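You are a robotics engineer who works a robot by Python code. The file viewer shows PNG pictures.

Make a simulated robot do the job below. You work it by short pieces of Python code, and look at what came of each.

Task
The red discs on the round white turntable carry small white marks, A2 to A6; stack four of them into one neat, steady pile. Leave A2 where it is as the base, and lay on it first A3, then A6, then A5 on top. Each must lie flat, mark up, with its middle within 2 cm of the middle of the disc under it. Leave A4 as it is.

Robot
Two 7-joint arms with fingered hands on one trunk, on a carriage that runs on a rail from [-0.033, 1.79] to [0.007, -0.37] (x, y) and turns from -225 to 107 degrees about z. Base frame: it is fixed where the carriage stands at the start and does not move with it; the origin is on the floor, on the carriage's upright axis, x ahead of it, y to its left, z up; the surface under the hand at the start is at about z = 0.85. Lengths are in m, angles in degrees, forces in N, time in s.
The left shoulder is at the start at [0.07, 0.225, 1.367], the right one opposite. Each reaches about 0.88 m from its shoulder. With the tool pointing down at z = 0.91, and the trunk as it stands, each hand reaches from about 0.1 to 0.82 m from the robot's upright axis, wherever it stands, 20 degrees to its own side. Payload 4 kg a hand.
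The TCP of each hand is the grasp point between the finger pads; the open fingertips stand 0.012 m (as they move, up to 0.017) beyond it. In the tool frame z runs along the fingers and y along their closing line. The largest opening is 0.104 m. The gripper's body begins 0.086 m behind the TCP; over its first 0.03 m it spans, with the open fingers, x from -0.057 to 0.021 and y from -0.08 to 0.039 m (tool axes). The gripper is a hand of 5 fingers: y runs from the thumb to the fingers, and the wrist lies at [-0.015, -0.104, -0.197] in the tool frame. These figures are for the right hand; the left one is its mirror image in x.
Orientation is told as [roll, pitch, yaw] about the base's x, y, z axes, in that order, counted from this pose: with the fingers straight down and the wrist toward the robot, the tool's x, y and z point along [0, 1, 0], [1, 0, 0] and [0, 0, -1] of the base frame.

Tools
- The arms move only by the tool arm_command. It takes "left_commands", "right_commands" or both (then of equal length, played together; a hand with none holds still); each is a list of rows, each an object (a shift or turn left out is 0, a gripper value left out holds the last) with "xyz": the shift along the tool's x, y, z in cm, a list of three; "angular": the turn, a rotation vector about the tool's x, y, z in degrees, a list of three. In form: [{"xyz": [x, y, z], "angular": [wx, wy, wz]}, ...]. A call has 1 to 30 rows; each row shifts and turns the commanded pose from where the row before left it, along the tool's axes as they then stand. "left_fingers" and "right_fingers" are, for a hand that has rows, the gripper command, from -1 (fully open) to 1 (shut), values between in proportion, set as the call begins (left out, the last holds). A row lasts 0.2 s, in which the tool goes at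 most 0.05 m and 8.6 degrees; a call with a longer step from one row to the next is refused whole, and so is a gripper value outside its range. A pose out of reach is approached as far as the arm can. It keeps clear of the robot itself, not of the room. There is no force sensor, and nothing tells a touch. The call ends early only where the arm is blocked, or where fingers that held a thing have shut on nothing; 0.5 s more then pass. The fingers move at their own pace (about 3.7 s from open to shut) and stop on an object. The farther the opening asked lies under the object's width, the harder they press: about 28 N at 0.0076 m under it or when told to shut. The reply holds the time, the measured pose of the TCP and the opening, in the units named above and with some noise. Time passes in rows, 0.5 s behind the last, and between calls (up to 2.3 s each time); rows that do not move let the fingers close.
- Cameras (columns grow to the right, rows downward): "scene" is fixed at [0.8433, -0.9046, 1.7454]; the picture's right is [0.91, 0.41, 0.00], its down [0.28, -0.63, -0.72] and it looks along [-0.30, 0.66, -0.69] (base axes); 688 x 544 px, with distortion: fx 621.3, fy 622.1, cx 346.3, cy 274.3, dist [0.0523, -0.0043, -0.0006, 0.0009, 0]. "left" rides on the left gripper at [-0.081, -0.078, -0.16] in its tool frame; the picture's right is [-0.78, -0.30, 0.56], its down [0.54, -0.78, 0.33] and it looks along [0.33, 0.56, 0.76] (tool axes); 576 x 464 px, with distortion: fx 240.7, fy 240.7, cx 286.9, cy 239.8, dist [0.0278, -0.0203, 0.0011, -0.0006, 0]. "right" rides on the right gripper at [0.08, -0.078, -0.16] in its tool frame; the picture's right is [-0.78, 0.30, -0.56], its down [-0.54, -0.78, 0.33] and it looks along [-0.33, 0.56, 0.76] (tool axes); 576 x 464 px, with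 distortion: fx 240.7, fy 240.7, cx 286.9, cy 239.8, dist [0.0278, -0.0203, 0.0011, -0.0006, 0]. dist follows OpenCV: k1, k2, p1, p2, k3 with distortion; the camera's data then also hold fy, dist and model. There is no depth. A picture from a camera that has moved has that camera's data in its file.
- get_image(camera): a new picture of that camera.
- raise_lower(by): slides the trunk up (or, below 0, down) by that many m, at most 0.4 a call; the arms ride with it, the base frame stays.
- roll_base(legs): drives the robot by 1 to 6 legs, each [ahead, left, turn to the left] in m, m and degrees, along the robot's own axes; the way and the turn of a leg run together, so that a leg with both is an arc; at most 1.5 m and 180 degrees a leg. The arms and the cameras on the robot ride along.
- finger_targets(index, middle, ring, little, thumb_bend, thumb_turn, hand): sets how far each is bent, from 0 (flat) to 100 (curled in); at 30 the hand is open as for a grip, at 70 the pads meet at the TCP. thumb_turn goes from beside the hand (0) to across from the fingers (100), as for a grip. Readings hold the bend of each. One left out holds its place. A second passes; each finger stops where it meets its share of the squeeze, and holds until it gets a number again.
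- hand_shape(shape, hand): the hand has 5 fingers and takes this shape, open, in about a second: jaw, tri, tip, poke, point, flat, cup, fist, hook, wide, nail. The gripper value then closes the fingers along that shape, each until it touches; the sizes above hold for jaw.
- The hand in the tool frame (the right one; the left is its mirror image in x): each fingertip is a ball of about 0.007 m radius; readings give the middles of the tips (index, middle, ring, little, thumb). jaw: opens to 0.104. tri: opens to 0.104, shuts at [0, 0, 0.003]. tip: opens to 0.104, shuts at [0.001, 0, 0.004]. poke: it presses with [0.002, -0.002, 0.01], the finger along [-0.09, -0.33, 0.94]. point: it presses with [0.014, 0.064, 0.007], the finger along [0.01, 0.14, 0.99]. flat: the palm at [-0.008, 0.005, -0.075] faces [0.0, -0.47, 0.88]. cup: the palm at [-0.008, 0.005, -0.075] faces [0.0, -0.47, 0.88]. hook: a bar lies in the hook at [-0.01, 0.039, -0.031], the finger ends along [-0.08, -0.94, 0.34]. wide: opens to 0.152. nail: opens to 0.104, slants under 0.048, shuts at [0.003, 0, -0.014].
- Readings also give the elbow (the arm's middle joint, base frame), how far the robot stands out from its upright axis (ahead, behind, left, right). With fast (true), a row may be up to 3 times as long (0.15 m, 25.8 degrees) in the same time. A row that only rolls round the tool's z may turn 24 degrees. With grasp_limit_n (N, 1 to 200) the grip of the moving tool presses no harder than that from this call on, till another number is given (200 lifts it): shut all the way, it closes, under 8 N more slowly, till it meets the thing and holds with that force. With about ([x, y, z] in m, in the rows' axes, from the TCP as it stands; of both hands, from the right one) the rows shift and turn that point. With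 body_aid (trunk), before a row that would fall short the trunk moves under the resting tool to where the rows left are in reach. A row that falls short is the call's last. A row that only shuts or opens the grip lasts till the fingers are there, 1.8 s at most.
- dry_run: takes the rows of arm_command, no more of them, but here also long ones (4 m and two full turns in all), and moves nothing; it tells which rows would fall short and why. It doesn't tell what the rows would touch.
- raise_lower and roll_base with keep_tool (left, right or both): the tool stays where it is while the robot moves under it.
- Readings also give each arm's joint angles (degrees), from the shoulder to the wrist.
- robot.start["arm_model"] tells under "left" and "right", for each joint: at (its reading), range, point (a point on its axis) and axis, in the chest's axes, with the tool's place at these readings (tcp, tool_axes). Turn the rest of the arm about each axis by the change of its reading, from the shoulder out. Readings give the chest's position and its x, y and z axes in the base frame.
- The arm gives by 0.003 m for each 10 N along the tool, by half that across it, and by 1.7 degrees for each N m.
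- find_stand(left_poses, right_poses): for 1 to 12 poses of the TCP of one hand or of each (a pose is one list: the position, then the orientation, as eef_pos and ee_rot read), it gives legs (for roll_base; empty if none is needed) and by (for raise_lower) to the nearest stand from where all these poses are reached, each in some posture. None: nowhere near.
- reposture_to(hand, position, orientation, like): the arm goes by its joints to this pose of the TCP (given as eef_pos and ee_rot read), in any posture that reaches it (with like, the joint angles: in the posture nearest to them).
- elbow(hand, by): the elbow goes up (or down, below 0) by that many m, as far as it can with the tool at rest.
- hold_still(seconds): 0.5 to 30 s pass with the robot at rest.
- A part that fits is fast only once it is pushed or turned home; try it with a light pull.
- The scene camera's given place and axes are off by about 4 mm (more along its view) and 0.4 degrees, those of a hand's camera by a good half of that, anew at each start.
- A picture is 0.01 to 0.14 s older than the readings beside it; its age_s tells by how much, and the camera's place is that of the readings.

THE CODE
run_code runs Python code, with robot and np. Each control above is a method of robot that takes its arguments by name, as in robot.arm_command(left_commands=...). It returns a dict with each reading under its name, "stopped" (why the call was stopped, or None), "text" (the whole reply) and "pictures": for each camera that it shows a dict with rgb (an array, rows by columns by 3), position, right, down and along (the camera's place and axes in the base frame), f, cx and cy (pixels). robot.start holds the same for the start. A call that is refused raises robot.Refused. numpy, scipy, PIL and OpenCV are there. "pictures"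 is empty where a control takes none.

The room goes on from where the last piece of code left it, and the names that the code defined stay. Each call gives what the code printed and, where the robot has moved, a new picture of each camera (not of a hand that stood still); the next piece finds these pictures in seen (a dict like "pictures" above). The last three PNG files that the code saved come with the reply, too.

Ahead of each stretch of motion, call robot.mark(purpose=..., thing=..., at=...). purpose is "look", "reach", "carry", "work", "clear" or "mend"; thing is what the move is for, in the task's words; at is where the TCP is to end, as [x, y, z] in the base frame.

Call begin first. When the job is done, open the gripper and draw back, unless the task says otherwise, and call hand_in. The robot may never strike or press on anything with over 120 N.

Request:
begin()

```text
The code runs in /workdir/runs/start0.
time: 0.0
left_eef_pos: [0.449, -0.0515, 1.2861]
left_ee_rot: [0.0, -0.1, 0.1]
left_opening: 0.1034
left_shape: jaw
left_bend: [30.0, 30.0, 30.0, 30.0, 30.0, 97.0]
left_fingertips: [[-0.0065, 0.0576, 0.0029], [0.0113, 0.0585, 0.0033], [0.0278, 0.06, 0.0003], [0.043, 0.0567, -0.0198], [0.0009, -0.059, 0.0019]]
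left_joint angles: [111.3, 12.9, -88.5, 113.3, -104.8, 94.2, -80.2]
left_elbow: [0.3836, 0.2833, 1.4916]
right_eef_pos: [0.4015, -0.4792, 1.3613]
right_ee_rot: [-0.1, -0.1, 0.1]
right_opening: 0.1036
right_shape: jaw
right_bend: [30.0, 30.0, 30.0, 30.0, 30.0, 97.0]
right_fingertips: [[0.0063, 0.0577, 0.0029], [-0.0111, 0.0592, 0.0034], [-0.0283, 0.0588, 0.0002], [-0.0428, 0.0571, -0.0192], [-0.0003, -0.0583, 0.0014]]
right_joint angles: [57.2, 105.7, -28.9, 112.5, 100.8, -77.1, 14.7]
right_elbow: [0.0087, -0.555, 1.4271]
trunk travel left (down, up): [-0.862, 0.078]
robot x, y, heading: [0.0018, -0.0038, 0.3]
stands out: [0.525, 0.228, 2.012, 0.623]
chest position: [0.0001, -0.0017, 1.3665]
chest axes: [[1.0, 0.0, 0.0], [0.0, 1.0, 0.0], [0.0, 0.0, 1.0]]
at 0 s; pictures: scene, right, left
```

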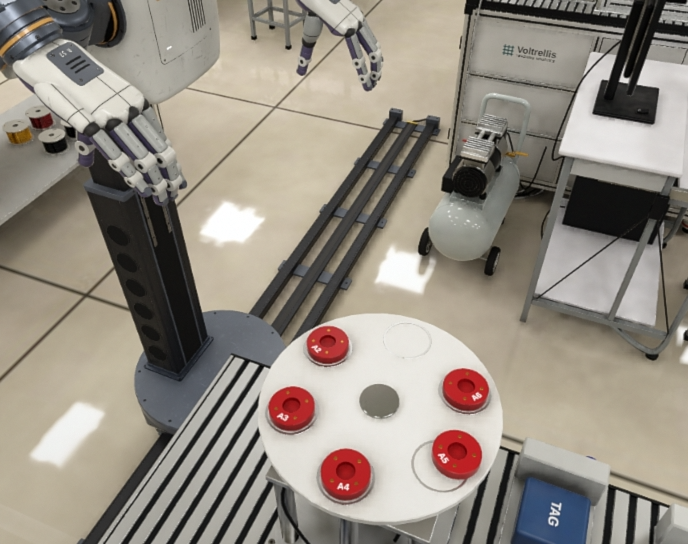

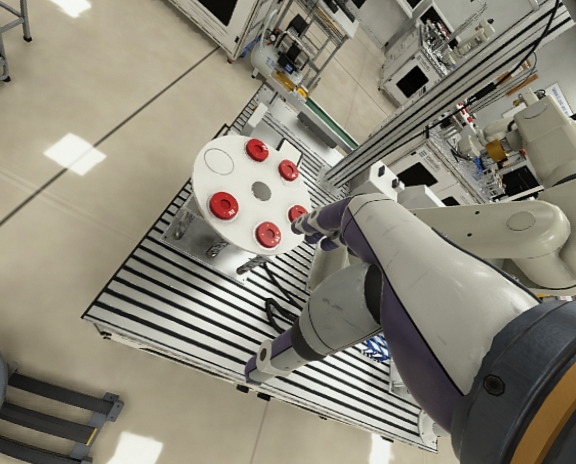

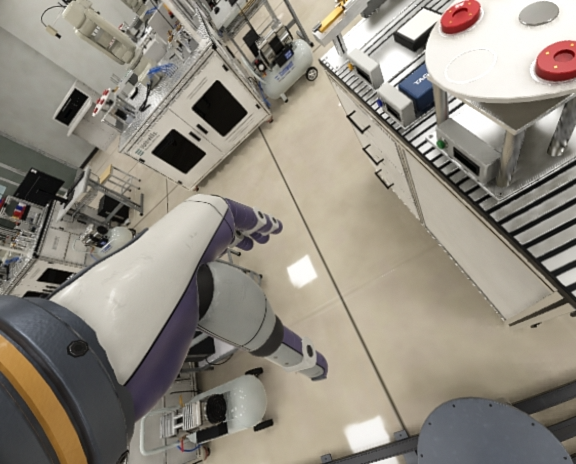

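```python
import cv2, json
from PIL import Image
print(robot.start.keys())
for k,p in robot.start['pictures'].items():
    print(k,{a:(b if a!='rgb' else b.shape) for a,b in p.items()})
print(robot.start['arm_model'])
def crop(p,box,s,name):
    im=Image.fromarray(p['rgb']).crop(box)
    im=im.resize((im.width*s,im.height*s),Image.BICUBIC); im.save(name)
P0=robot.start['pictures']
crop(P0['scene'],(240,290,530,544),4,'a.png')
crop(P0['right'],(170,110,340,290),6,'b.png')
crop(P0['left'],(400,0,576,190),5,'c.png')
```

```text
dict_keys(['stopped', 'text', 'time', 'left_eef_pos', 'left_ee_rot', 'left_opening', 'left_shape', 'left_bend', 'left_fingertips', 'left_joint angles', 'left_elbow', 'right_eef_pos', 'right_ee_rot', 'right_opening', 'right_shape', 'right_bend', 'right_fingertips', 'right_joint angles', 'right_elbow', 'trunk travel left (down, up)', 'robot x, y, heading', 'stands out', 'chest position', 'chest axes', 'pictures', 'arm_model'])
scene {'position': array([ 0.8433, -0.9046,  1.7454]), 'right': array([0.912 , 0.4102, 0.    ]), 'down': array([ 0.2831, -0.6295, -0.7235]), 'along': array([-0.2968,  0.6599, -0.6903]), 'f': 621.3, 'cx': 346.3, 'cy': 274.3, 'fy': 622.1, 'dist': array([ 0.0523, -0.0043, -0.0006,  0.0009,  0.    ]), 'model': 'radial', 'age_s': 0.084, 'rgb': (544, 688, 3)}
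right {'position': array([ 0.3227, -0.3998,  1.5193]), 'right': array([ 0.296 , -0.7766,  0.5562]), 'down': array([-0.7765, -0.5347, -0.3334]), 'along': array([ 0.5563, -0.3332, -0.7612]), 'f': 240.7, 'cx': 286.9, 'cy': 239.8, 'fy': 240.7, 'dist': array([ 0.0278, -0.0203,  0.0011, -0.0006,  0.    ]), 'model': 'radial', 'age_s': 0.084, 'rgb': (464, 576, 3)}
left {'position': array([ 0.3719, -0.1302,  1.4455]), 'right': array([-0.2947, -0.7776, -0.5555]), 'down': array([-0.7783,  0.5325, -0.3326]), 'along': array([ 0.5545,  0.3343, -0.7621]), 'f': 240.7, 'cx': 286.9, 'cy': 239.8, 'fy': 240.7, 'dist': array([ 0.0278, -0.0203,  0.0011, -0.0006,  0.    ]), 'model': 'radial', 'age_s': 0.08, 'rgb': (464, 576, 3)}
{'left': {'at': [111.34, 12.93, -88.47, 113.34, -104.81, 94.15, -80.23], 'range': [[-66.0, 170.0], [-23.0, 147.0], [-147.0, 147.0], [2.0, 144.0], [-164.0, 164.0], [-115.0, 115.0], [-172.0, 172.0]], 'point': [[0.07, 0.155, 0.0], [0.07, 0.225, 0.0], [0.1626, 0.2478, 0.0362], [0.3826, 0.2816, 0.1227], [0.3827, 0.1773, 0.1257], [0.3441, -0.0367, 0.1163], [0.3772, -0.0366, 0.0724]], 'axis': [[0.0, -1.0, 0.0], [-0.3639, 0.0, 0.9314], [-0.9078, -0.2238, -0.3547], [0.3693, -0.026, -0.9289], [0.1773, 0.9832, 0.043], [0.7875, -0.1679, 0.593], [-0.6016, -0.0001, 0.7988]], 'slides': [False, False, False, False, False, False, False], 'tcp': [0.4485, -0.0517, -0.081], 'tool_axes': [[-0.0016, 1.0, -0.001], [1.0, 0.0016, -0.0003], [-0.0003, -0.001, -1.0]]}, 'right': {'at': [57.15, 105.73, -28.92, 112.51, 100.83, -77.13, 14.66], 'range': [[-66.0, 170.0], [-23.0, 147.0], [-147.0, 147.0], [2.0, 144.0], [-164.0, 164.0], [-115.0, 115.0], [-172.0, 172.0]], 'point': [[0.07, -0.155, 0.0], [0.07, -0.225, 0.0], [0.0467, -0.3232, 0.015], [0.0098, -0.5549, 0.0596], [0.1031, -0.5484, 0.106], [0.2961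, -0.4945, 0.1908], [0.3292, -0.4945, 0.1469]], 'axis': [[0.0, -1.0, 0.0], [-0.5424, 0.0, -0.8401], [-0.2277, -0.9626, 0.147], [-0.4455, 0.2373, 0.8633], [0.887, 0.2474, 0.3898], [0.2026, -0.9673, 0.1527], [0.602, 0.0, -0.7985]], 'slides': [False, False, False, False, False, False, False], 'tcp': [0.4006, -0.4795, -0.0064], 'tool_axes': [[-0.0005, 1.0, -0.0004], [1.0, 0.0005, 0.0002], [0.0002, -0.0004, -1.0]]}}
at 0 s; pictures: a.png, b.png, c.png
```

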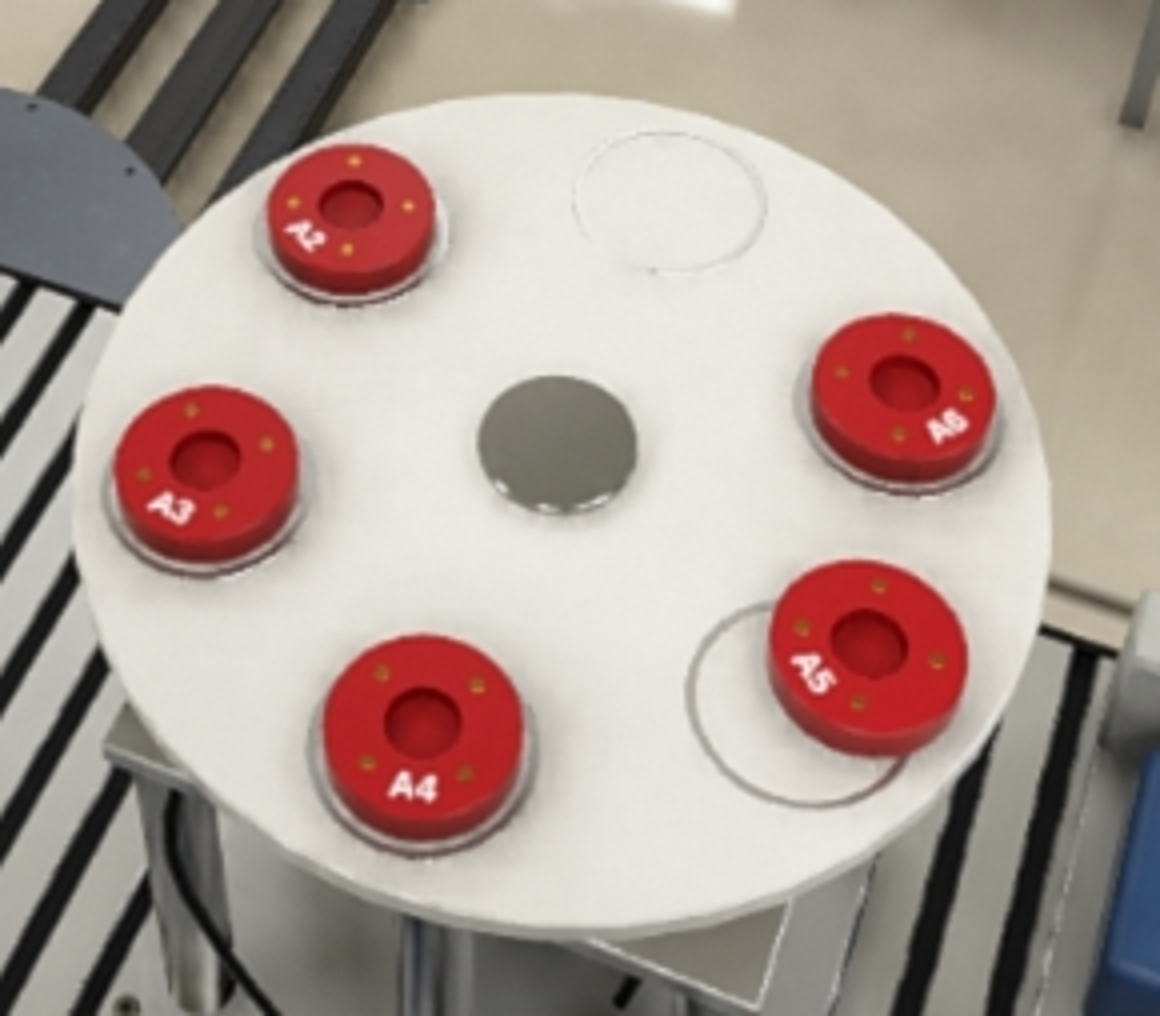

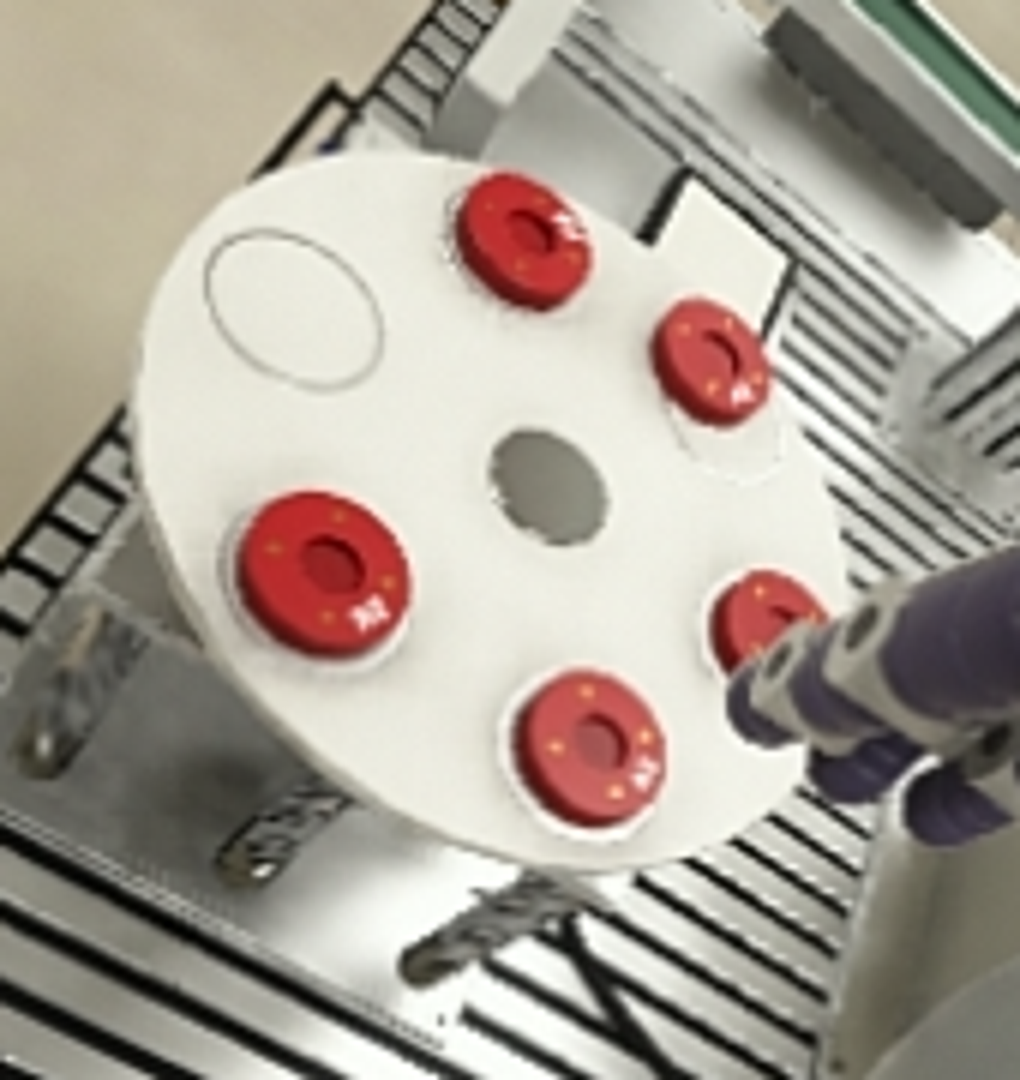

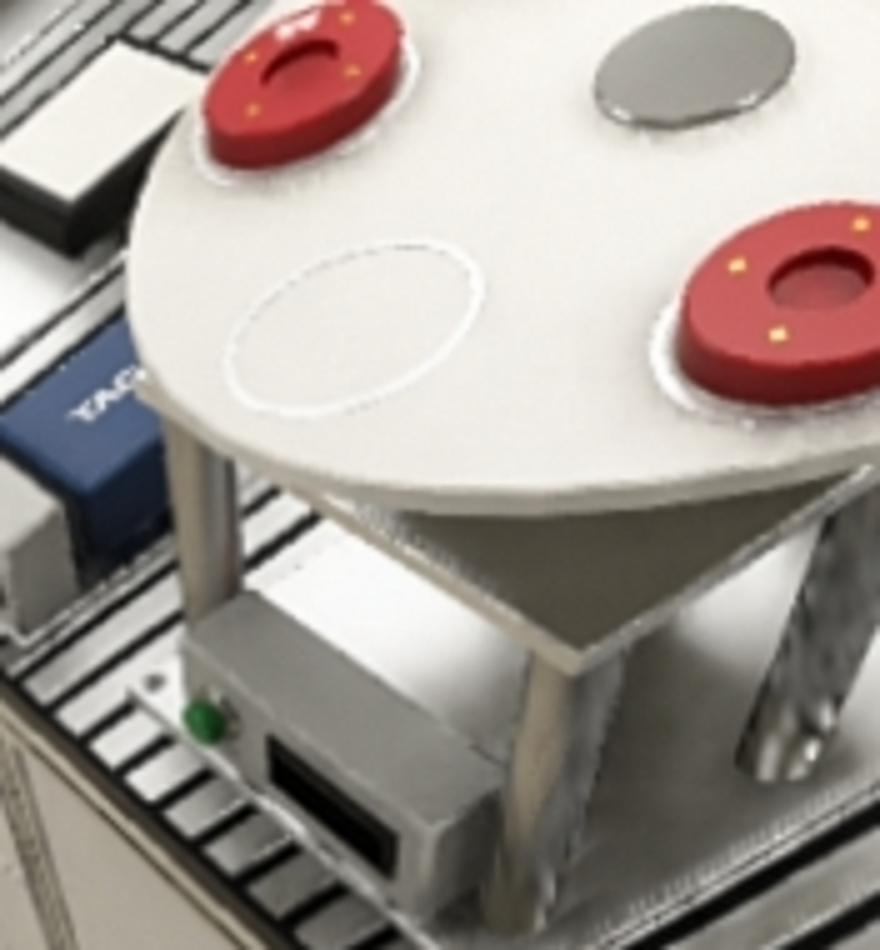

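```python
from scipy.spatial.transform import Rotation as Rot
from scipy.optimize import least_squares
def Kmat(p): return np.array([[p['f'],0,p['cx']],[0,p.get('fy',p['f']),p['cy']],[0,0,1.]])
def Rc(p): return np.array([p['right'],p['down'],p['along']])
def ray(p,uv):
    x=cv2.undistortPoints(np.array(uv,float).reshape(-1,1,2),Kmat(p),np.array(p['dist'])).reshape(-1,2)
    d=np.c_[x,np.ones(len(x))]@Rc(p)
    d/=np.linalg.norm(d,axis=1)[:,None]
    return d if np.ndim(uv)>1 else d[0]
def proj(p,X):
    X=np.array(X,float); Xc=(X.reshape(-1,3)-p['position'])@Rc(p).T
    uv=cv2.projectPoints(Xc,np.zeros(3),np.zeros(3),Kmat(p),np.array(p['dist']))[0].reshape(-1,2)
    return uv if X.ndim>1 else uv[0]
def onz(p,uv,z):
    d=ray(p,uv); 
    return p['position']+d*((z-p['position'][2])/d[...,2:3])
def tri(obs):
    A=np.zeros((3,3));b=np.zeros(3)
    for p,uv in obs:
        d=ray(p,uv);M=np.eye(3)-np.outer(d,d);A+=M;b+=M@p['position']
    X=np.linalg.solve(A,b)
    return X,[np.round(proj(p,X)-uv,1) for p,uv in obs]
def un(xy,off,s): return (np.array(xy,float)+.5)/s-.5+off
S=lambda xy:un(xy,(240,290),4); Rr=lambda xy:un(xy,(170,110),6); L=lambda xy:un(xy,(400,0),5)
ps,pr,pl=P0['scene'],P0['right'],P0['left']
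np.set_printoptions(precision=4,suppress=True)
print('A2',tri([(ps,S((350.5,204.7))),(pr,Rr((333,565))),(pl,L((821,279)))]))
print('A2',tri([(ps,S((350.5,204.7))),(pr,Rr((333,565)))]))
print('A3',tri([(ps,S((205.5,460))),(pr,Rr((600.5,741.5)))]))
print('A5',tri([(ps,S((869,643.5))),(pr,Rr((721,353.5)))]))
print('A6',tri([(ps,S((904,384))),(pr,Rr((531,232))),(pl,L((301,63)))]))
print('hub',tri([(ps,S((558,442))),(pr,Rr((550,486))),(pl,L((695,63)))]))
print('ring',tri([(ps,S((670,201))),(pr,Rr((294,309))),(pl,L((355,326)))]))
```

```text
A2 (array([ 0.6049, -0.4245,  1.1131]), [array([ 3.6, -0.3]), array([-0.9,  0.2]), array([ 4.7, -1. ])])
A2 (array([ 0.6027, -0.4269,  1.1161]), [array([ 1.3, -0.9]), array([0.3, 1. ])])
A3 (array([ 0.6055, -0.535 ,  1.1152]), [array([ 1.1, -0.6]), array([0.2, 0.7])])
A5 (array([ 0.8048, -0.5135,  1.1176]), [array([ 0.9, -0.8]), array([0.1, 0.5])])
A6 (array([ 0.7912, -0.42  ,  1.115 ]), [array([ 3.2, -0.9]), array([-0.8, -0. ]), array([ 3.1, -1. ])])
hub (array([ 0.6997, -0.4763,  1.1026]), [array([ 3.4, -0.3]), array([-0.9, -0. ]), array([ 3.8, -1.1])])
ring (array([ 0.6966, -0.3682,  1.1004]), [array([ 2.8, -1. ]), array([-0.5,  0.3]), array([ 2.8, -0.5])])
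at 0 s; pictures: none, as the robot has not moved
```

```python
def redmask(p,s=4):
    im=cv2.resize(p['rgb'],None,fx=s,fy=s,interpolation=cv2.INTER_CUBIC).astype(float)
    r,g,b=im[...,0],im[...,1],im[...,2]
    return ((r-(g+b)/2)>55).astype(np.uint8)
def contour_near(p,X,s=4):
    m=redmask(p,s)
    cs,_=cv2.findContours(m,cv2.RETR_EXTERNAL,cv2.CHAIN_APPROX_NONE)
    uv=(proj(p,X)+.5)*s-.5
    cs=[c for c in cs if len(c)>60]
    c=max(cs,key=lambda c:cv2.pointPolygonTest(c,(float(uv[0]),float(uv[1])),True))
    return (c[:,0,:]+.5)/s-.5
th=np.linspace(0,2*np.pi,120,endpoint=False)
def circ(c,r): return np.array(c)+np.c_[r*np.cos(th),r*np.sin(th),0*th]
def sil(p,c,r,h):
    pts=np.r_[proj(p,circ(c,r)),proj(p,circ(np.array(c)-[0,0,h],r))]
    return cv2.convexHull(pts.astype(np.float32))
def sd(hull,pts): return np.array([cv2.pointPolygonTest(hull,(float(a),float(b)),True) for a,b in pts])
ztop=1.116
cen={'A2':(350.5,204.7),'A3':(205.5,460),'A4':(423,723),'A5':(869,643.5),'A6':(904,384)}
D={}
for k,v in cen.items():
    X=onz(ps,S(v),ztop); c=contour_near(ps,X)[::3]
    f=lambda q: sd(sil(ps,[q[0],q[1],ztop],q[2],q[3]),c)
    r=least_squares(f,[X[0],X[1],.03,.016],diff_step=1e-3,x_scale=.001,loss='soft_l1')
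    print(k,X,r.x,np.std(r.fun)); D[k]=X
im=cv2.resize(ps['rgb'],None,fx=4,fy=4,interpolation=cv2.INTER_CUBIC).copy()
for k,X in D.items():
    for h in (0,.016):
        cv2.polylines(im,[((proj(ps,circ(X-[0,0,h],.03))+.5)*4-.5).round().astype(np.int32)],True,(0,255,0),1)
Image.fromarray(im[290*4:,240*4:530*4]).save('a.png')
crop(ps,(410,360,510,500),9,'b.png')
crop(pr,(0,0,576,464),2,'c.png')
```

```text
A2 [ 0.6018 -0.429   1.116 ] [ 0.6021 -0.4292  0.0272  0.0108] 0.2952964311593528
A3 [ 0.605  -0.5367  1.116 ] [ 0.605  -0.5367  0.0274  0.0107] 0.26863804120817747
A4 [ 0.6996 -0.5878  1.116 ] [ 0.6996 -0.5878  0.0275  0.01  ] 0.21486981219787096
A5 [ 0.8041 -0.5138  1.116 ] [ 0.8041 -0.5138  0.0275  0.0115] 0.32957510371323917
A6 [ 0.7881 -0.4236  1.116 ] [ 0.7882 -0.4236  0.0275  0.0108] 0.24084710315005906
at 0 s; pictures: a.png, b.png, c.png
```

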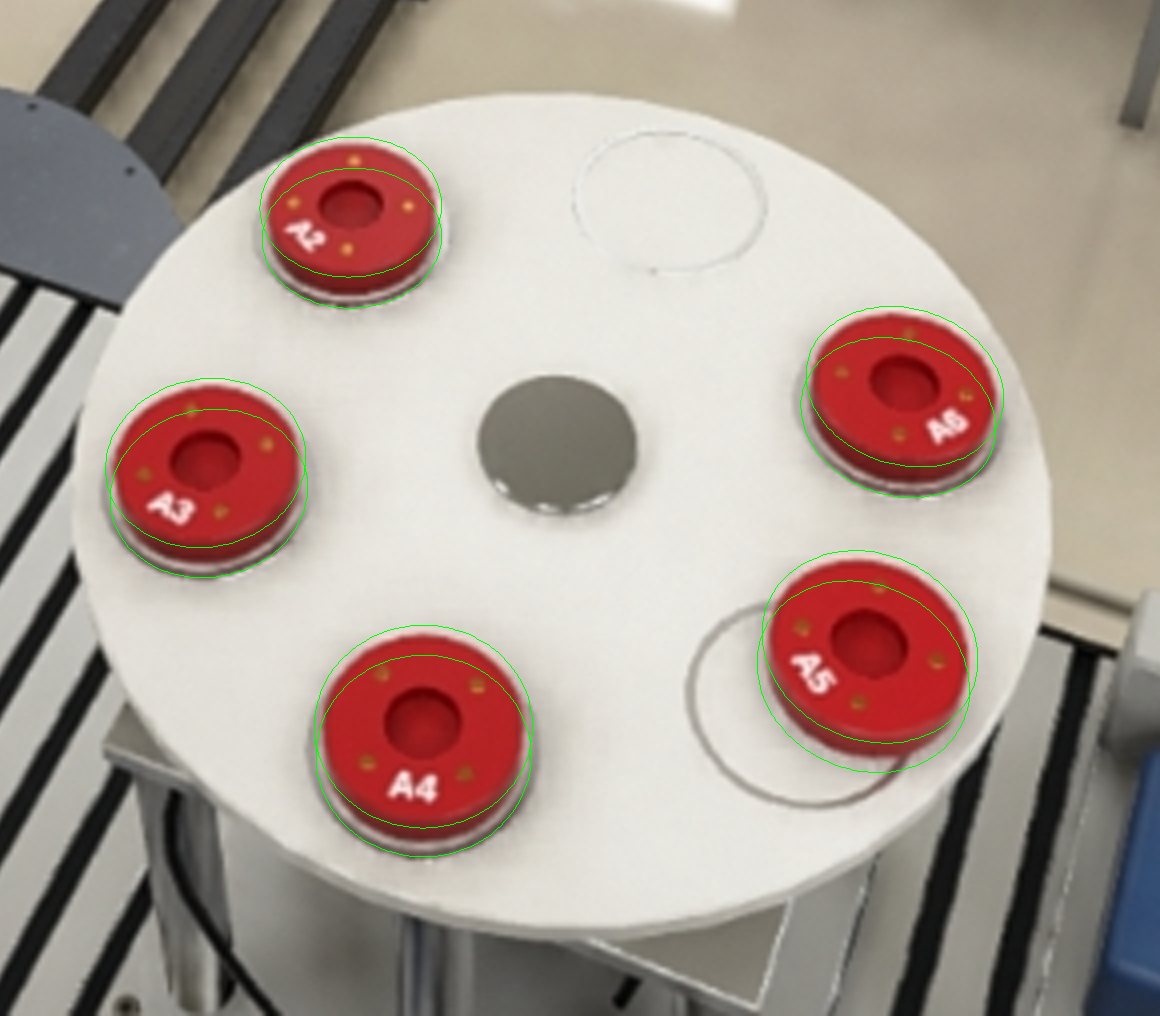

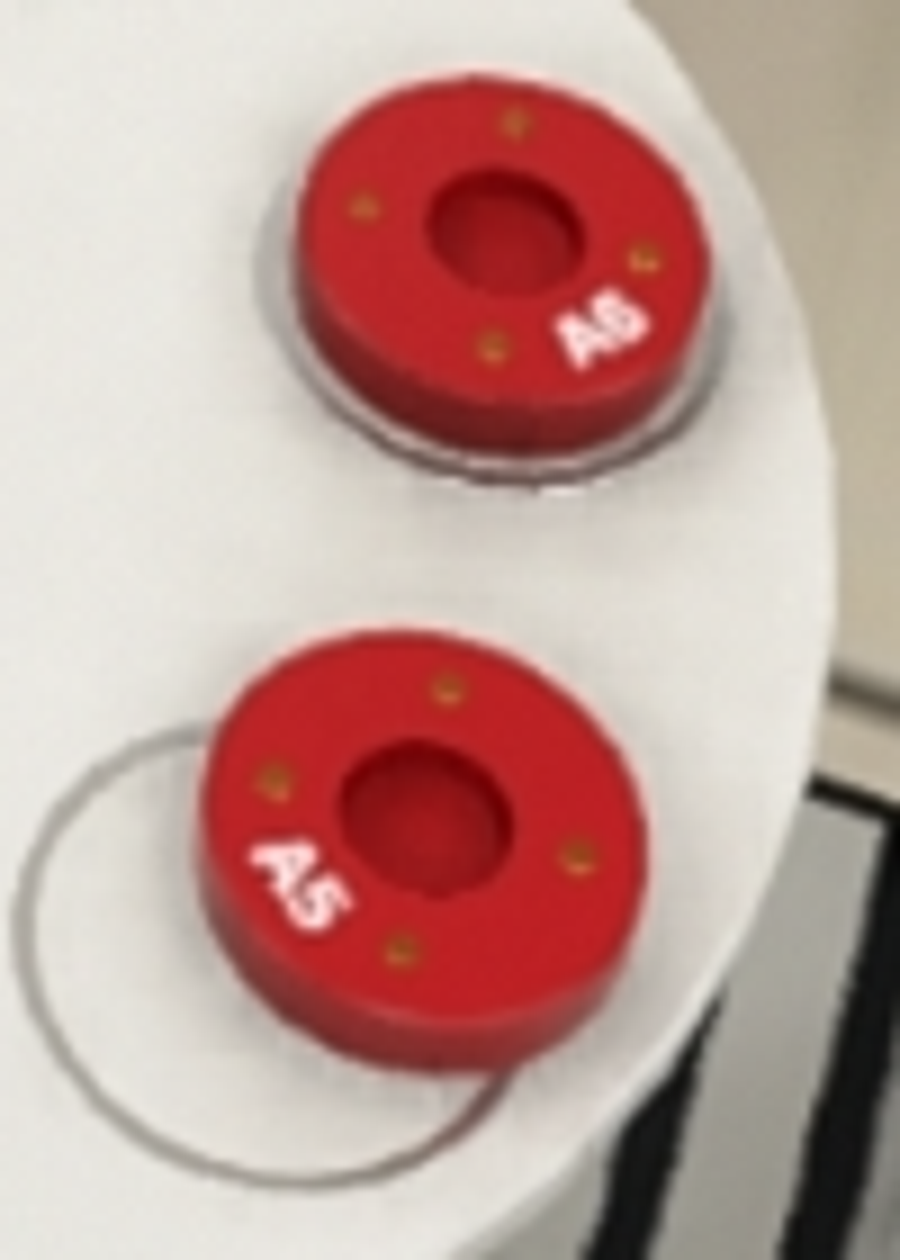

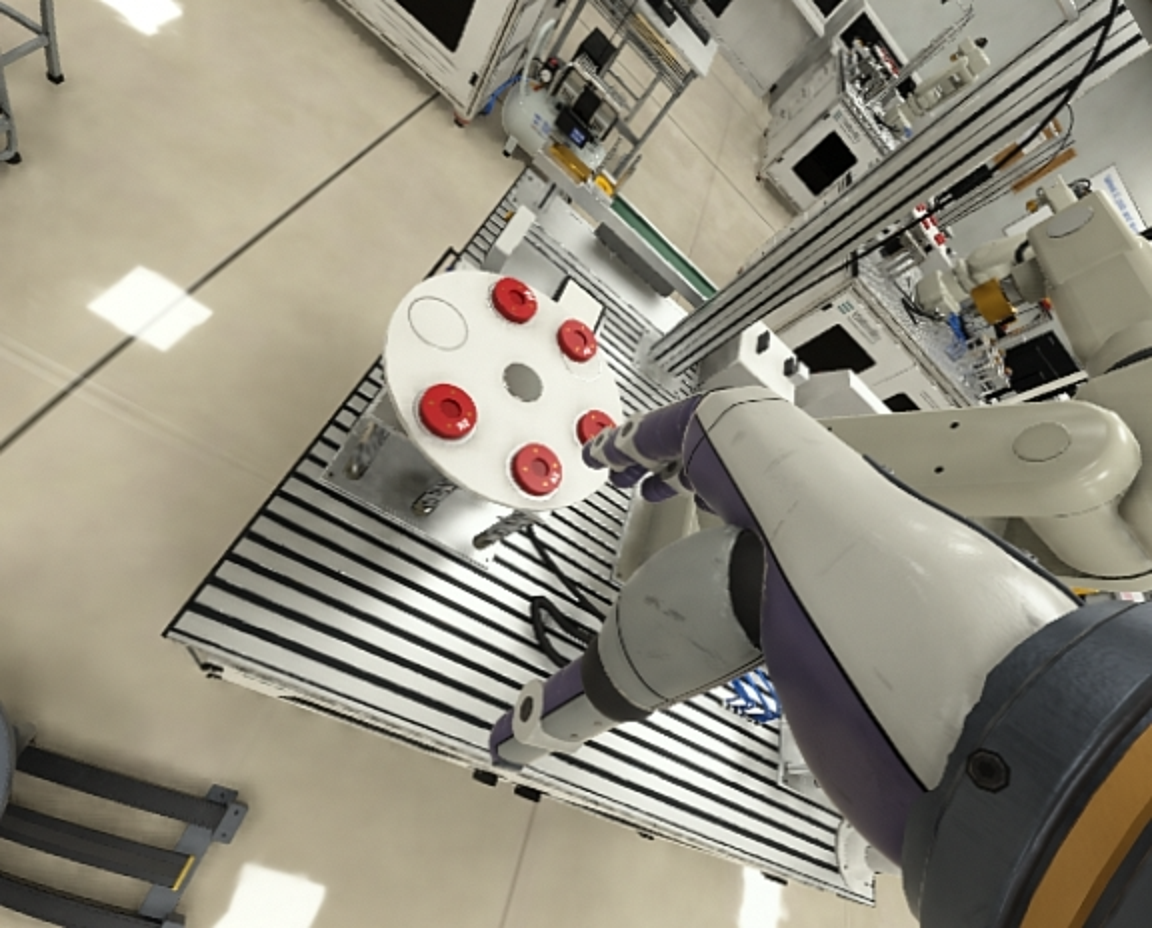

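```python
for n,uv in dict(corner=(83,316),corner2=(437,448),cornerfar=(264,84),post=(330,183),robbase=(308,290),robbase2=(318,245),blue=(375,347),railend=(120,405)).items():
    print(n,onz(pr,uv,0.85 if n!='railend' else 0))
for n,uv in dict(robelbow=(520,220),roblink=(420,225),robtop=(530,110),robtool=(495,150),robtool2=(460,145),posttop=(540,20),e=(570,260)).items():
    d=ray(pr,uv); print(n,d,[np.round(pr['position']+d*t,2) for t in (.5,.7,.9)])
def pose(X,yaw,z=1.114): return [X[0],X[1],z,0,0,yaw]
for yaw in (0,-20,20,30):
    print(yaw,robot.find_stand(right_poses=[pose(D[k],yaw) for k in ('A2','A3','A5','A6')]+[pose(D['A2'],yaw,1.2)])['text'])
```

```text
corner [ 0.3558 -0.3243  0.85  ]
corner2 [ 0.3929 -1.6133  0.85  ]
cornerfar [ 1.4711 -0.306   0.85  ]
post [ 1.232 -0.797  0.85 ]
robbase [ 0.6827 -0.8385  0.85  ]
robbase2 [ 0.8779 -0.8274  0.85  ]
blue [ 0.6268 -1.2069  0.85  ]
railend [ 0.1304 -0.5812  0.    ]
robelbow [ 0.6512 -0.7454 -0.1427] [array([ 0.65, -0.77,  1.45]), array([ 0.78, -0.92,  1.42]), array([ 0.91, -1.07,  1.39])]
roblink [ 0.6709 -0.6365 -0.3805] [array([ 0.66, -0.72,  1.33]), array([ 0.79, -0.85,  1.25]), array([ 0.93, -0.97,  1.18])]
robtop [ 0.8384 -0.545  -0.0118] [array([ 0.74, -0.67,  1.51]), array([ 0.91, -0.78,  1.51]), array([ 1.08, -0.89,  1.51])]
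robtool [ 0.8024 -0.5853 -0.1164] [array([ 0.72, -0.69,  1.46]), array([ 0.88, -0.81,  1.44]), array([ 1.04, -0.93,  1.41])]
robtool2 [ 0.831  -0.526  -0.1811] [array([ 0.74, -0.66,  1.43]), array([ 0.9 , -0.77,  1.39]), array([ 1.07, -0.87,  1.36])]
posttop [ 0.9192 -0.383   0.0914] [array([ 0.78, -0.59,  1.57]), array([ 0.97, -0.67,  1.58]), array([ 1.15, -0.74,  1.6 ])]
e [ 0.5433 -0.8352 -0.0857] [array([ 0.59, -0.82,  1.48]), array([ 0.7 , -0.98,  1.46]), array([ 0.81, -1.15,  1.44])]
0 legs: [[0.0043, -0.2319, 0.0], [0.0, 0.0, 30.0]]
by: 0.0
-20 legs: [[0.0038, -0.2069, 0.0], [0.0, 0.0, 30.0]]
by: 0.0
20 legs: [[0.0052, -0.2818, 0.0], [0.0, 0.0, 30.0]]
by: 0.0
30 legs: [[0.0058, -0.3138, 0.0], [0.0, 0.0, 30.0]]
by: 0.0
at 0 s; pictures: scene
```

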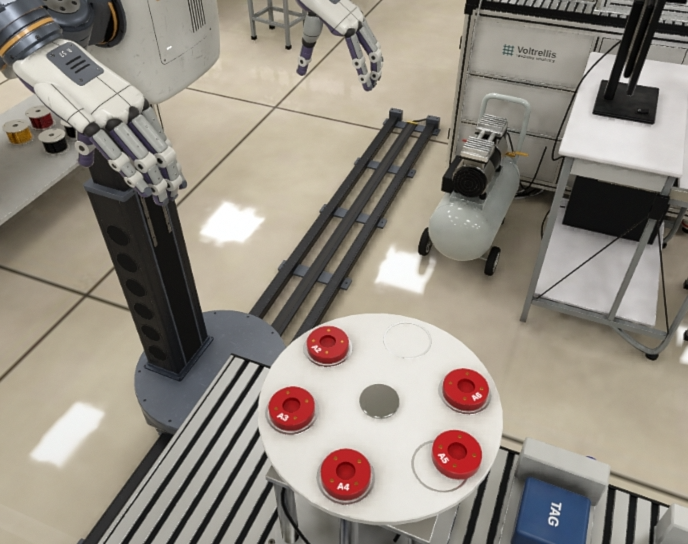

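```python
am=robot.start['arm_model']['right']
R0=np.array([[0,1,0],[1,0,0],[0,0,-1.]]).T
def Rtool(rpy): return Rot.from_euler('xyz',rpy,degrees=True).as_matrix()@R0
def fk(q):
    R=np.eye(3);t=np.zeros(3);pts=[]
    for i in range(7):
        p=np.array(am['point'][i]);a=np.array(am['axis'][i]);a=a/np.linalg.norm(a)
        pts.append(R@p+t)
        Ri=Rot.from_rotvec(a*np.radians(q[i]-am['at'][i])).as_matrix()
        t=t+R@(p-Ri@p);R=R@Ri
    return R@np.array(am['tcp'])+t,R@np.array(am['tool_axes']).T,pts
rg=np.array(am['range'])
def ik(P,rpy,base,q0):
    Rb=Rot.from_euler('z',base[2],degrees=True).as_matrix();c=np.array([base[0],base[1],1.3665])
    Pc=Rb.T@(np.array(P)-c);Rt=Rb.T@Rtool(rpy)
    def f(q):
        p,R,_=fk(q);return np.r_[(p-Pc)*1000,Rot.from_matrix(R@Rt.T).as_rotvec()*300,(q-q0)*.01]
    r=least_squares(f,q0,bounds=(rg[:,0],rg[:,1]))
    return r.x,np.linalg.norm(r.fun[:6]),Rb@fk(r.x)[2][3]+c
for base,yaw in (((.006,-.32,30),30),((.006,-.32,30),15)):
    q=np.array(am['at']);print(base,yaw)
    for k,z in (('A3',1.25),('A3',1.12),('A2',1.13),('A6',1.12),('A2',1.15),('A5',1.12),('A2',1.16),('A2',1.28)):
        q,e,el=ik([D[k][0],D[k][1],z],[0,0,yaw],base,q);print(k,z,q.round(),round(e,2),el.round(2))
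```

```text
(0.006, -0.32, 30) 30
A3 1.25 [ 55. 111. -50. 118.  95. -55.  14.] 0.0 [ 0.27 -0.8   1.44]
A3 1.12 [ 49. 108. -67. 120.  77. -34.  23.] 0.0 [ 0.29 -0.8   1.43]
A2 1.13 [ 54.  92. -62. 125.  62. -53.  43.] 0.0 [ 0.36 -0.77  1.37]
A6 1.12 [ 63.  68. -61.  81.  72. -56.  12.] 0.0 [ 0.45 -0.68  1.31]
A2 1.15 [ 60.  92. -64. 125.  65. -56.  41.] 0.0 [ 0.36 -0.77  1.37]
A5 1.12 [ 61.  74. -60.  73.  84. -53.  -3.] 0.0 [ 0.43 -0.71  1.32]
A2 1.16 [ 60.  92. -63. 125.  66. -57.  40.] 0.0 [ 0.36 -0.77  1.37]
A2 1.28 [ 73.  88. -51. 122.  81. -78.  34.] 0.0 [ 0.37 -0.76  1.37]
(0.006, -0.32, 30) 15
A3 1.25 [ 54. 110. -47. 123.  83. -60.  38.] 0.0 [ 0.27 -0.8   1.44]
A3 1.12 [ 48. 107. -66. 124.  60. -42.  52.] 0.0 [ 0.3  -0.79  1.43]
A2 1.13 [ 54.  89. -61. 128.  52. -65.  63.] 0.0 [ 0.37 -0.76  1.36]
A6 1.12 [ 62.  67. -61.  85.  59. -61.  35.] 0.0 [ 0.45 -0.68  1.31]
A2 1.15 [ 60.  89. -63. 128.  56. -67.  61.] 0.0 [ 0.37 -0.76  1.36]
A5 1.12 [ 61.  75. -61.  79.  70. -54.  22.] 0.0 [ 0.43 -0.71  1.32]
A2 1.16 [ 60.  89. -62. 128.  57. -68.  60.] 0.0 [ 0.37 -0.76  1.36]
A2 1.28 [ 74.  85. -51. 124.  72. -87.  52.] 0.0 [ 0.39 -0.75  1.37]
at 0 s; pictures: none, as the robot has not moved
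```

```python
robot.mark(purpose="reach",thing="red disc A3",at=[0.605,-0.534,1.12])
r=robot.hand_shape(shape="tri",hand="right")
r=robot.roll_base(legs=[[-0.076,-0.308,30]])
print(r['text'])
```

```text
time: 3.7
left_eef_pos: [0.4231, -0.1487, 1.286]
left_ee_rot: [0.0, 0.0, 29.1]
left_opening: 0.1034
left_shape: jaw
left_bend: [30.0, 30.0, 30.0, 30.0, 30.0, 97.0]
left_fingertips: [[-0.0065, 0.0576, 0.0029], [0.0113, 0.0585, 0.0033], [0.0278, 0.06, 0.0003], [0.043, 0.0567, -0.0198], [0.0009, -0.059, 0.0019]]
left_joint angles: [111.3, 12.9, -88.5, 113.3, -104.8, 94.2, -80.2]
left_elbow: [0.2022, 0.1066, 1.4874]
right_eef_pos: [0.5894, -0.5464, 1.3601]
right_ee_rot: [0.0, 0.0, 29.1]
right_opening: 0.102
right_shape: tri
right_bend: [31.0, 30.0, 95.0, 96.0, 30.0, 97.0]
right_fingertips: [[0.0086, 0.0579, 0.003], [-0.0087, 0.0587, 0.0038], [-0.025, -0.0073, -0.0556], [-0.0361, -0.009, -0.0611], [-0.0006, -0.06, 0.0022]]
right_joint angles: [57.2, 105.7, -28.9, 112.5, 100.8, -77.1, 14.7]
right_elbow: [0.284, -0.8022, 1.4271]
trunk travel left (down, up): [-0.862, 0.078]
robot x, y, heading: [0.0028, -0.3241, 28.9]
stands out: [1.206, 0.237, 2.118, 0.623]
chest position: [0.006, -0.3223, 1.3669]
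chest axes: [[0.8742, 0.4856, -0.0001], [-0.4856, 0.8742, 0.0002], [0.0002, -0.0002, 1.0]]
at 4 s; pictures: scene, right, left
```

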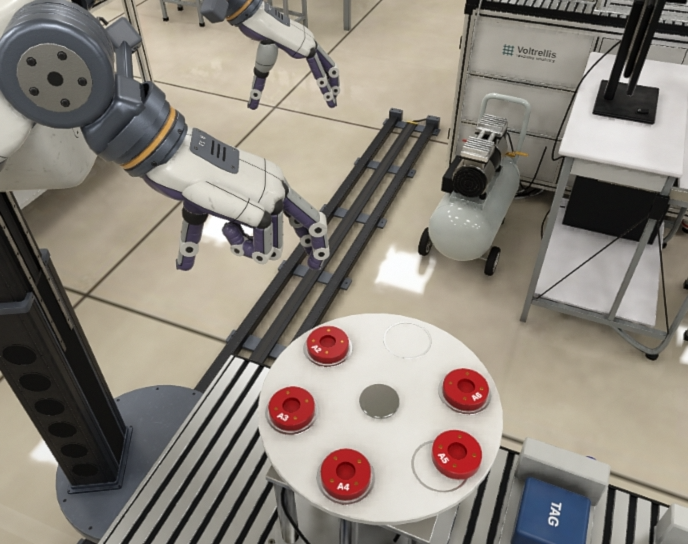

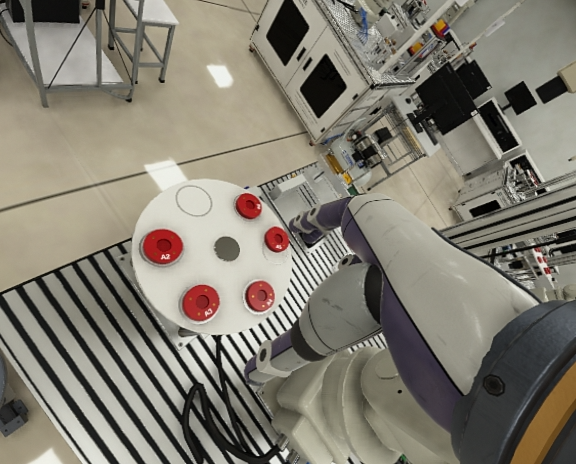

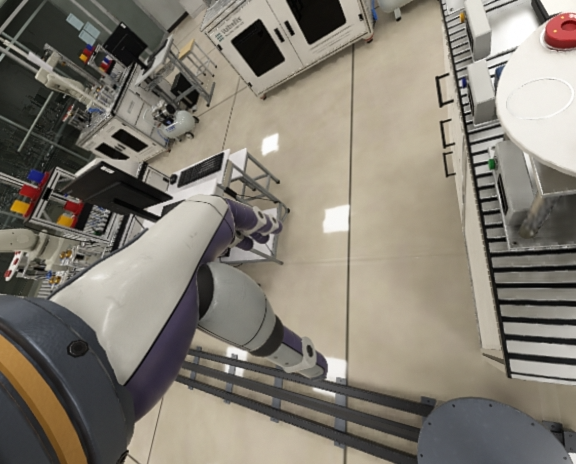

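```python
P1=dict(seen)
last=r
YAW=29.1
def rows_for(pts,start=None,rot=None):
    p=np.array(last['right_eef_pos'] if start is None else start,float)
    R=Rtool([0,0,YAW]);rows=[]
    for q in pts:
        q=np.array(q,float);rows.append({'xyz':[float(v) for v in (R.T@(q-p))*100]});p=q
    return rows
def line(a,b,n):
    s=np.arange(1,n+1)/n; s=0.35*s+0.65*(3*s**2-2*s**3)
    return [np.array(a)+(np.array(b)-np.array(a))*t for t in s]
def show(r):
    for k in ('stopped','time','right_eef_pos','right_ee_rot','right_opening','right_bend','right_fingertips','right_joint angles','right_elbow','chest position'): print(k,r.get(k))
def go(pts,**kw):
    global last
    last=robot.arm_command(right_commands=rows_for(pts),**kw);show(last);return last
r=go(line(last['right_eef_pos'],[0.605,-0.535,1.175],7),right_fingers=-0.44)
```

```text
stopped None
time 5.5
right_eef_pos [0.6038, -0.5339, 1.1751]
right_ee_rot [0.1, 0.0, 29.1]
right_opening 0.0735
right_bend [41.0, 41.0, 95.0, 96.0, 42.0, 99.0]
right_fingertips [[0.0094, 0.0454, 0.0033], [-0.009, 0.0438, 0.0044], [-0.025, -0.0073, -0.0556], [-0.0361, -0.0081, -0.0619], [-0.0002, -0.0447, 0.0027]]
right_joint angles [50.9, 108.3, -58.6, 120.7, 83.8, -43.6, 21.6]
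right_elbow [0.2808, -0.7999, 1.4324]
chest position [0.0061, -0.3222, 1.3669]
at 6 s; pictures: scene, right
```

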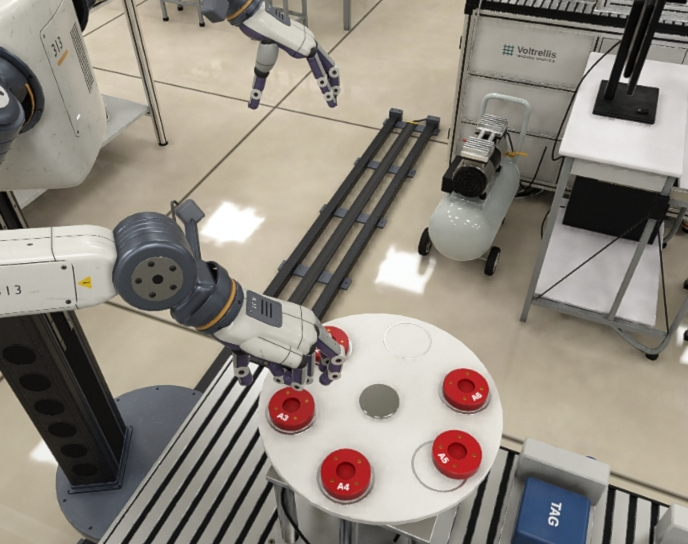

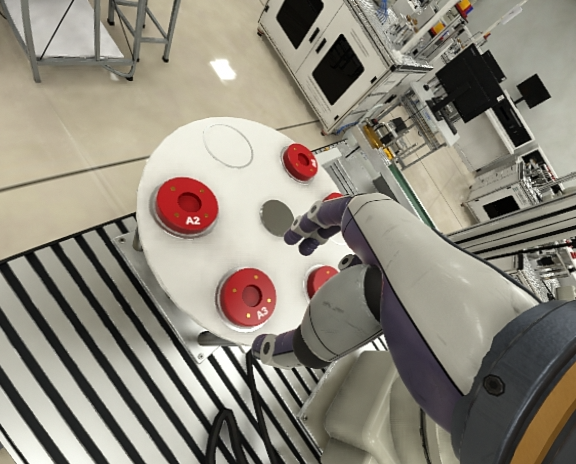

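```python
P2=dict(seen)
def adj(p,e):
    q=dict(p);R=Rc(p);u,_,vt=np.linalg.svd(R);R=u@vt
    q['position']=p['position']+R.T@e[:3]
    R2=Rot.from_rotvec(e[3:6]).as_matrix()@R
    q['right'],q['down'],q['along']=R2;return q
names=['A2','A3','A4','A5','A6']
views=[('scene',P0['scene'],names),('right',P0['right'],['A2','A3','A5','A6']),('right',P1['right'],names),('right',P2['right'],['A2','A3','A6'])]
obs=[]
for vi,(c,p,ks) in enumerate(views):
    for k in ks:
        ct=contour_near(p,D[k]); ct=ct[np.linspace(0,len(ct)-1,40).astype(int)]
        obs.append((vi,k,ct))
def sdist(pts,ct):
    idx=cv2.convexHull(pts.astype(np.float32),returnPoints=False)[:,0];H=pts[idx]
    e=np.roll(H,-1,0)-H;n=np.c_[e[:,1],-e[:,0]];n/=np.linalg.norm(n,axis=1)[:,None]
    if (n[0]@(H[0]-H.mean(0)))<0:n=-n
    return (ct@n.T-(H*n).sum(1)).max(1)
def silp(p,c,r,h): return np.r_[proj(p,circ(c,r)),proj(p,circ(np.array(c)-[0,0,h],r))]
def unpack(x):
    x=x/1000
    return dict(xy=x[:10].reshape(5,2),z=x[10],r=x[11],h=x[12],scene=x[13:19],right=x[19:25],bias=x[25:27]*1000,per=x[27:].reshape(-1,6))
def res(x):
    u=unpack(x);out=[]
    cams=[adj(p,u[c]+u['per'][i]) for i,(c,p,_) in enumerate(views)]
    for vi,k,ct in obs:
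        d=sdist(silp(cams[vi],[*u['xy'][names.index(k)],u['z']],u['r'],u['h']),ct)-u['bias'][int(views[vi][0]=='right')]
        out.append(np.sign(d)*np.sqrt(2*.3**2*(np.sqrt(1+(d/.3)**2)-1))/0.6)
    out+=[u['scene']/np.array([.003,.003,.006,.005,.005,.005]),u['right']/np.array([.0015,.0015,.003,.003,.003,.003]),u['bias']/.4,(u['per']/np.array([.0005]*3+[.001]*3)).ravel()]
    return np.concatenate(out)
x0=np.r_[np.array([D[k][:2] for k in names]).ravel(),1.116,.0275,.011,np.zeros(14+6*len(views))]*1000
sol=least_squares(res,x0,jac='3-point');U=unpack(sol.x)
sig=np.sqrt(np.diag(np.linalg.inv(sol.jac.T@sol.jac)))
print(U,sig[:13],sol.cost)
pa=adj(P2['right'],U['right']+U['per'][3])
im=cv2.resize(pa['rgb'],None,fx=5,fy=5,interpolation=cv2.INTER_CUBIC).copy()
def draw(im,p,pts,s,col=(0,255,0)): cv2.polylines(im,[((proj(p,pts)+.5)*s-.5).round().astype(np.int32)],True,col,1)
for xy in U['xy']:
    for h in (0,U['h']): draw(im,pa,circ([*xy,U['z']-h],U['r']),5)
def tips(r): return np.array(r['right_eef_pos'])+np.array(r['right_fingertips'])@Rtool(r['right_ee_rot']).T
def ball(p,c,rad=.007):
    d=c-p['position'];d/=np.linalg.norm(d);a=np.cross(d,[0,1,0]);a/=np.linalg.norm(a);b=np.cross(d,a)
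    return c+rad*(np.outer(np.cos(th),a)+np.outer(np.sin(th),b))
for t in tips(last)[[0,1,4]]: draw(im,pa,ball(pa,t),5,(255,255,0))
Image.fromarray(im[130*5:380*5,130*5:360*5]).save('a.png')
pa=adj(P2['scene'],U['scene']+U['per'][0])
im=cv2.resize(pa['rgb'],None,fx=6,fy=6,interpolation=cv2.INTER_CUBIC).copy()
for t in tips(last)[[0,1,4]]: draw(im,pa,ball(pa,t),6,(255,255,0))
Image.fromarray(im[290*6:450*6,210*6:380*6]).save('b.png')
```

```text
{'xy': array([[ 0.6045, -0.4266],
       [ 0.6066, -0.5348],
       [ 0.7015, -0.5869],
       [ 0.8072, -0.5135],
       [ 0.7916, -0.4226]]), 'z': np.float64(1.1164768113917902), 'r': np.float64(0.027917755846792843), 'h': np.float64(0.010481261831685549), 'scene': array([ 0.0013, -0.001 , -0.0045, -0.0009, -0.0029, -0.0058]), 'right': array([ 0.0002,  0.0001,  0.0022,  0.0004, -0.0001,  0.0012]), 'bias': array([-0.1779, -0.4055]), 'per': array([[ 0.    , -0.    , -0.    , -0.    , -0.0001, -0.0002],
       [ 0.0003,  0.    , -0.0002, -0.0005, -0.0009,  0.    ],
       [-0.0006,  0.0004, -0.    ,  0.0008,  0.0012, -0.    ],
       [ 0.0004, -0.0004,  0.0003, -0.0003, -0.0003,  0.0001]])} [1.373  1.2581 1.4097 1.3476 1.4987 1.4553 1.6585 1.4379 1.6281 1.373
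 2.2613 0.2007 0.3826] 64.47549289849168
at 6 s; pictures: a.png, b.png
```

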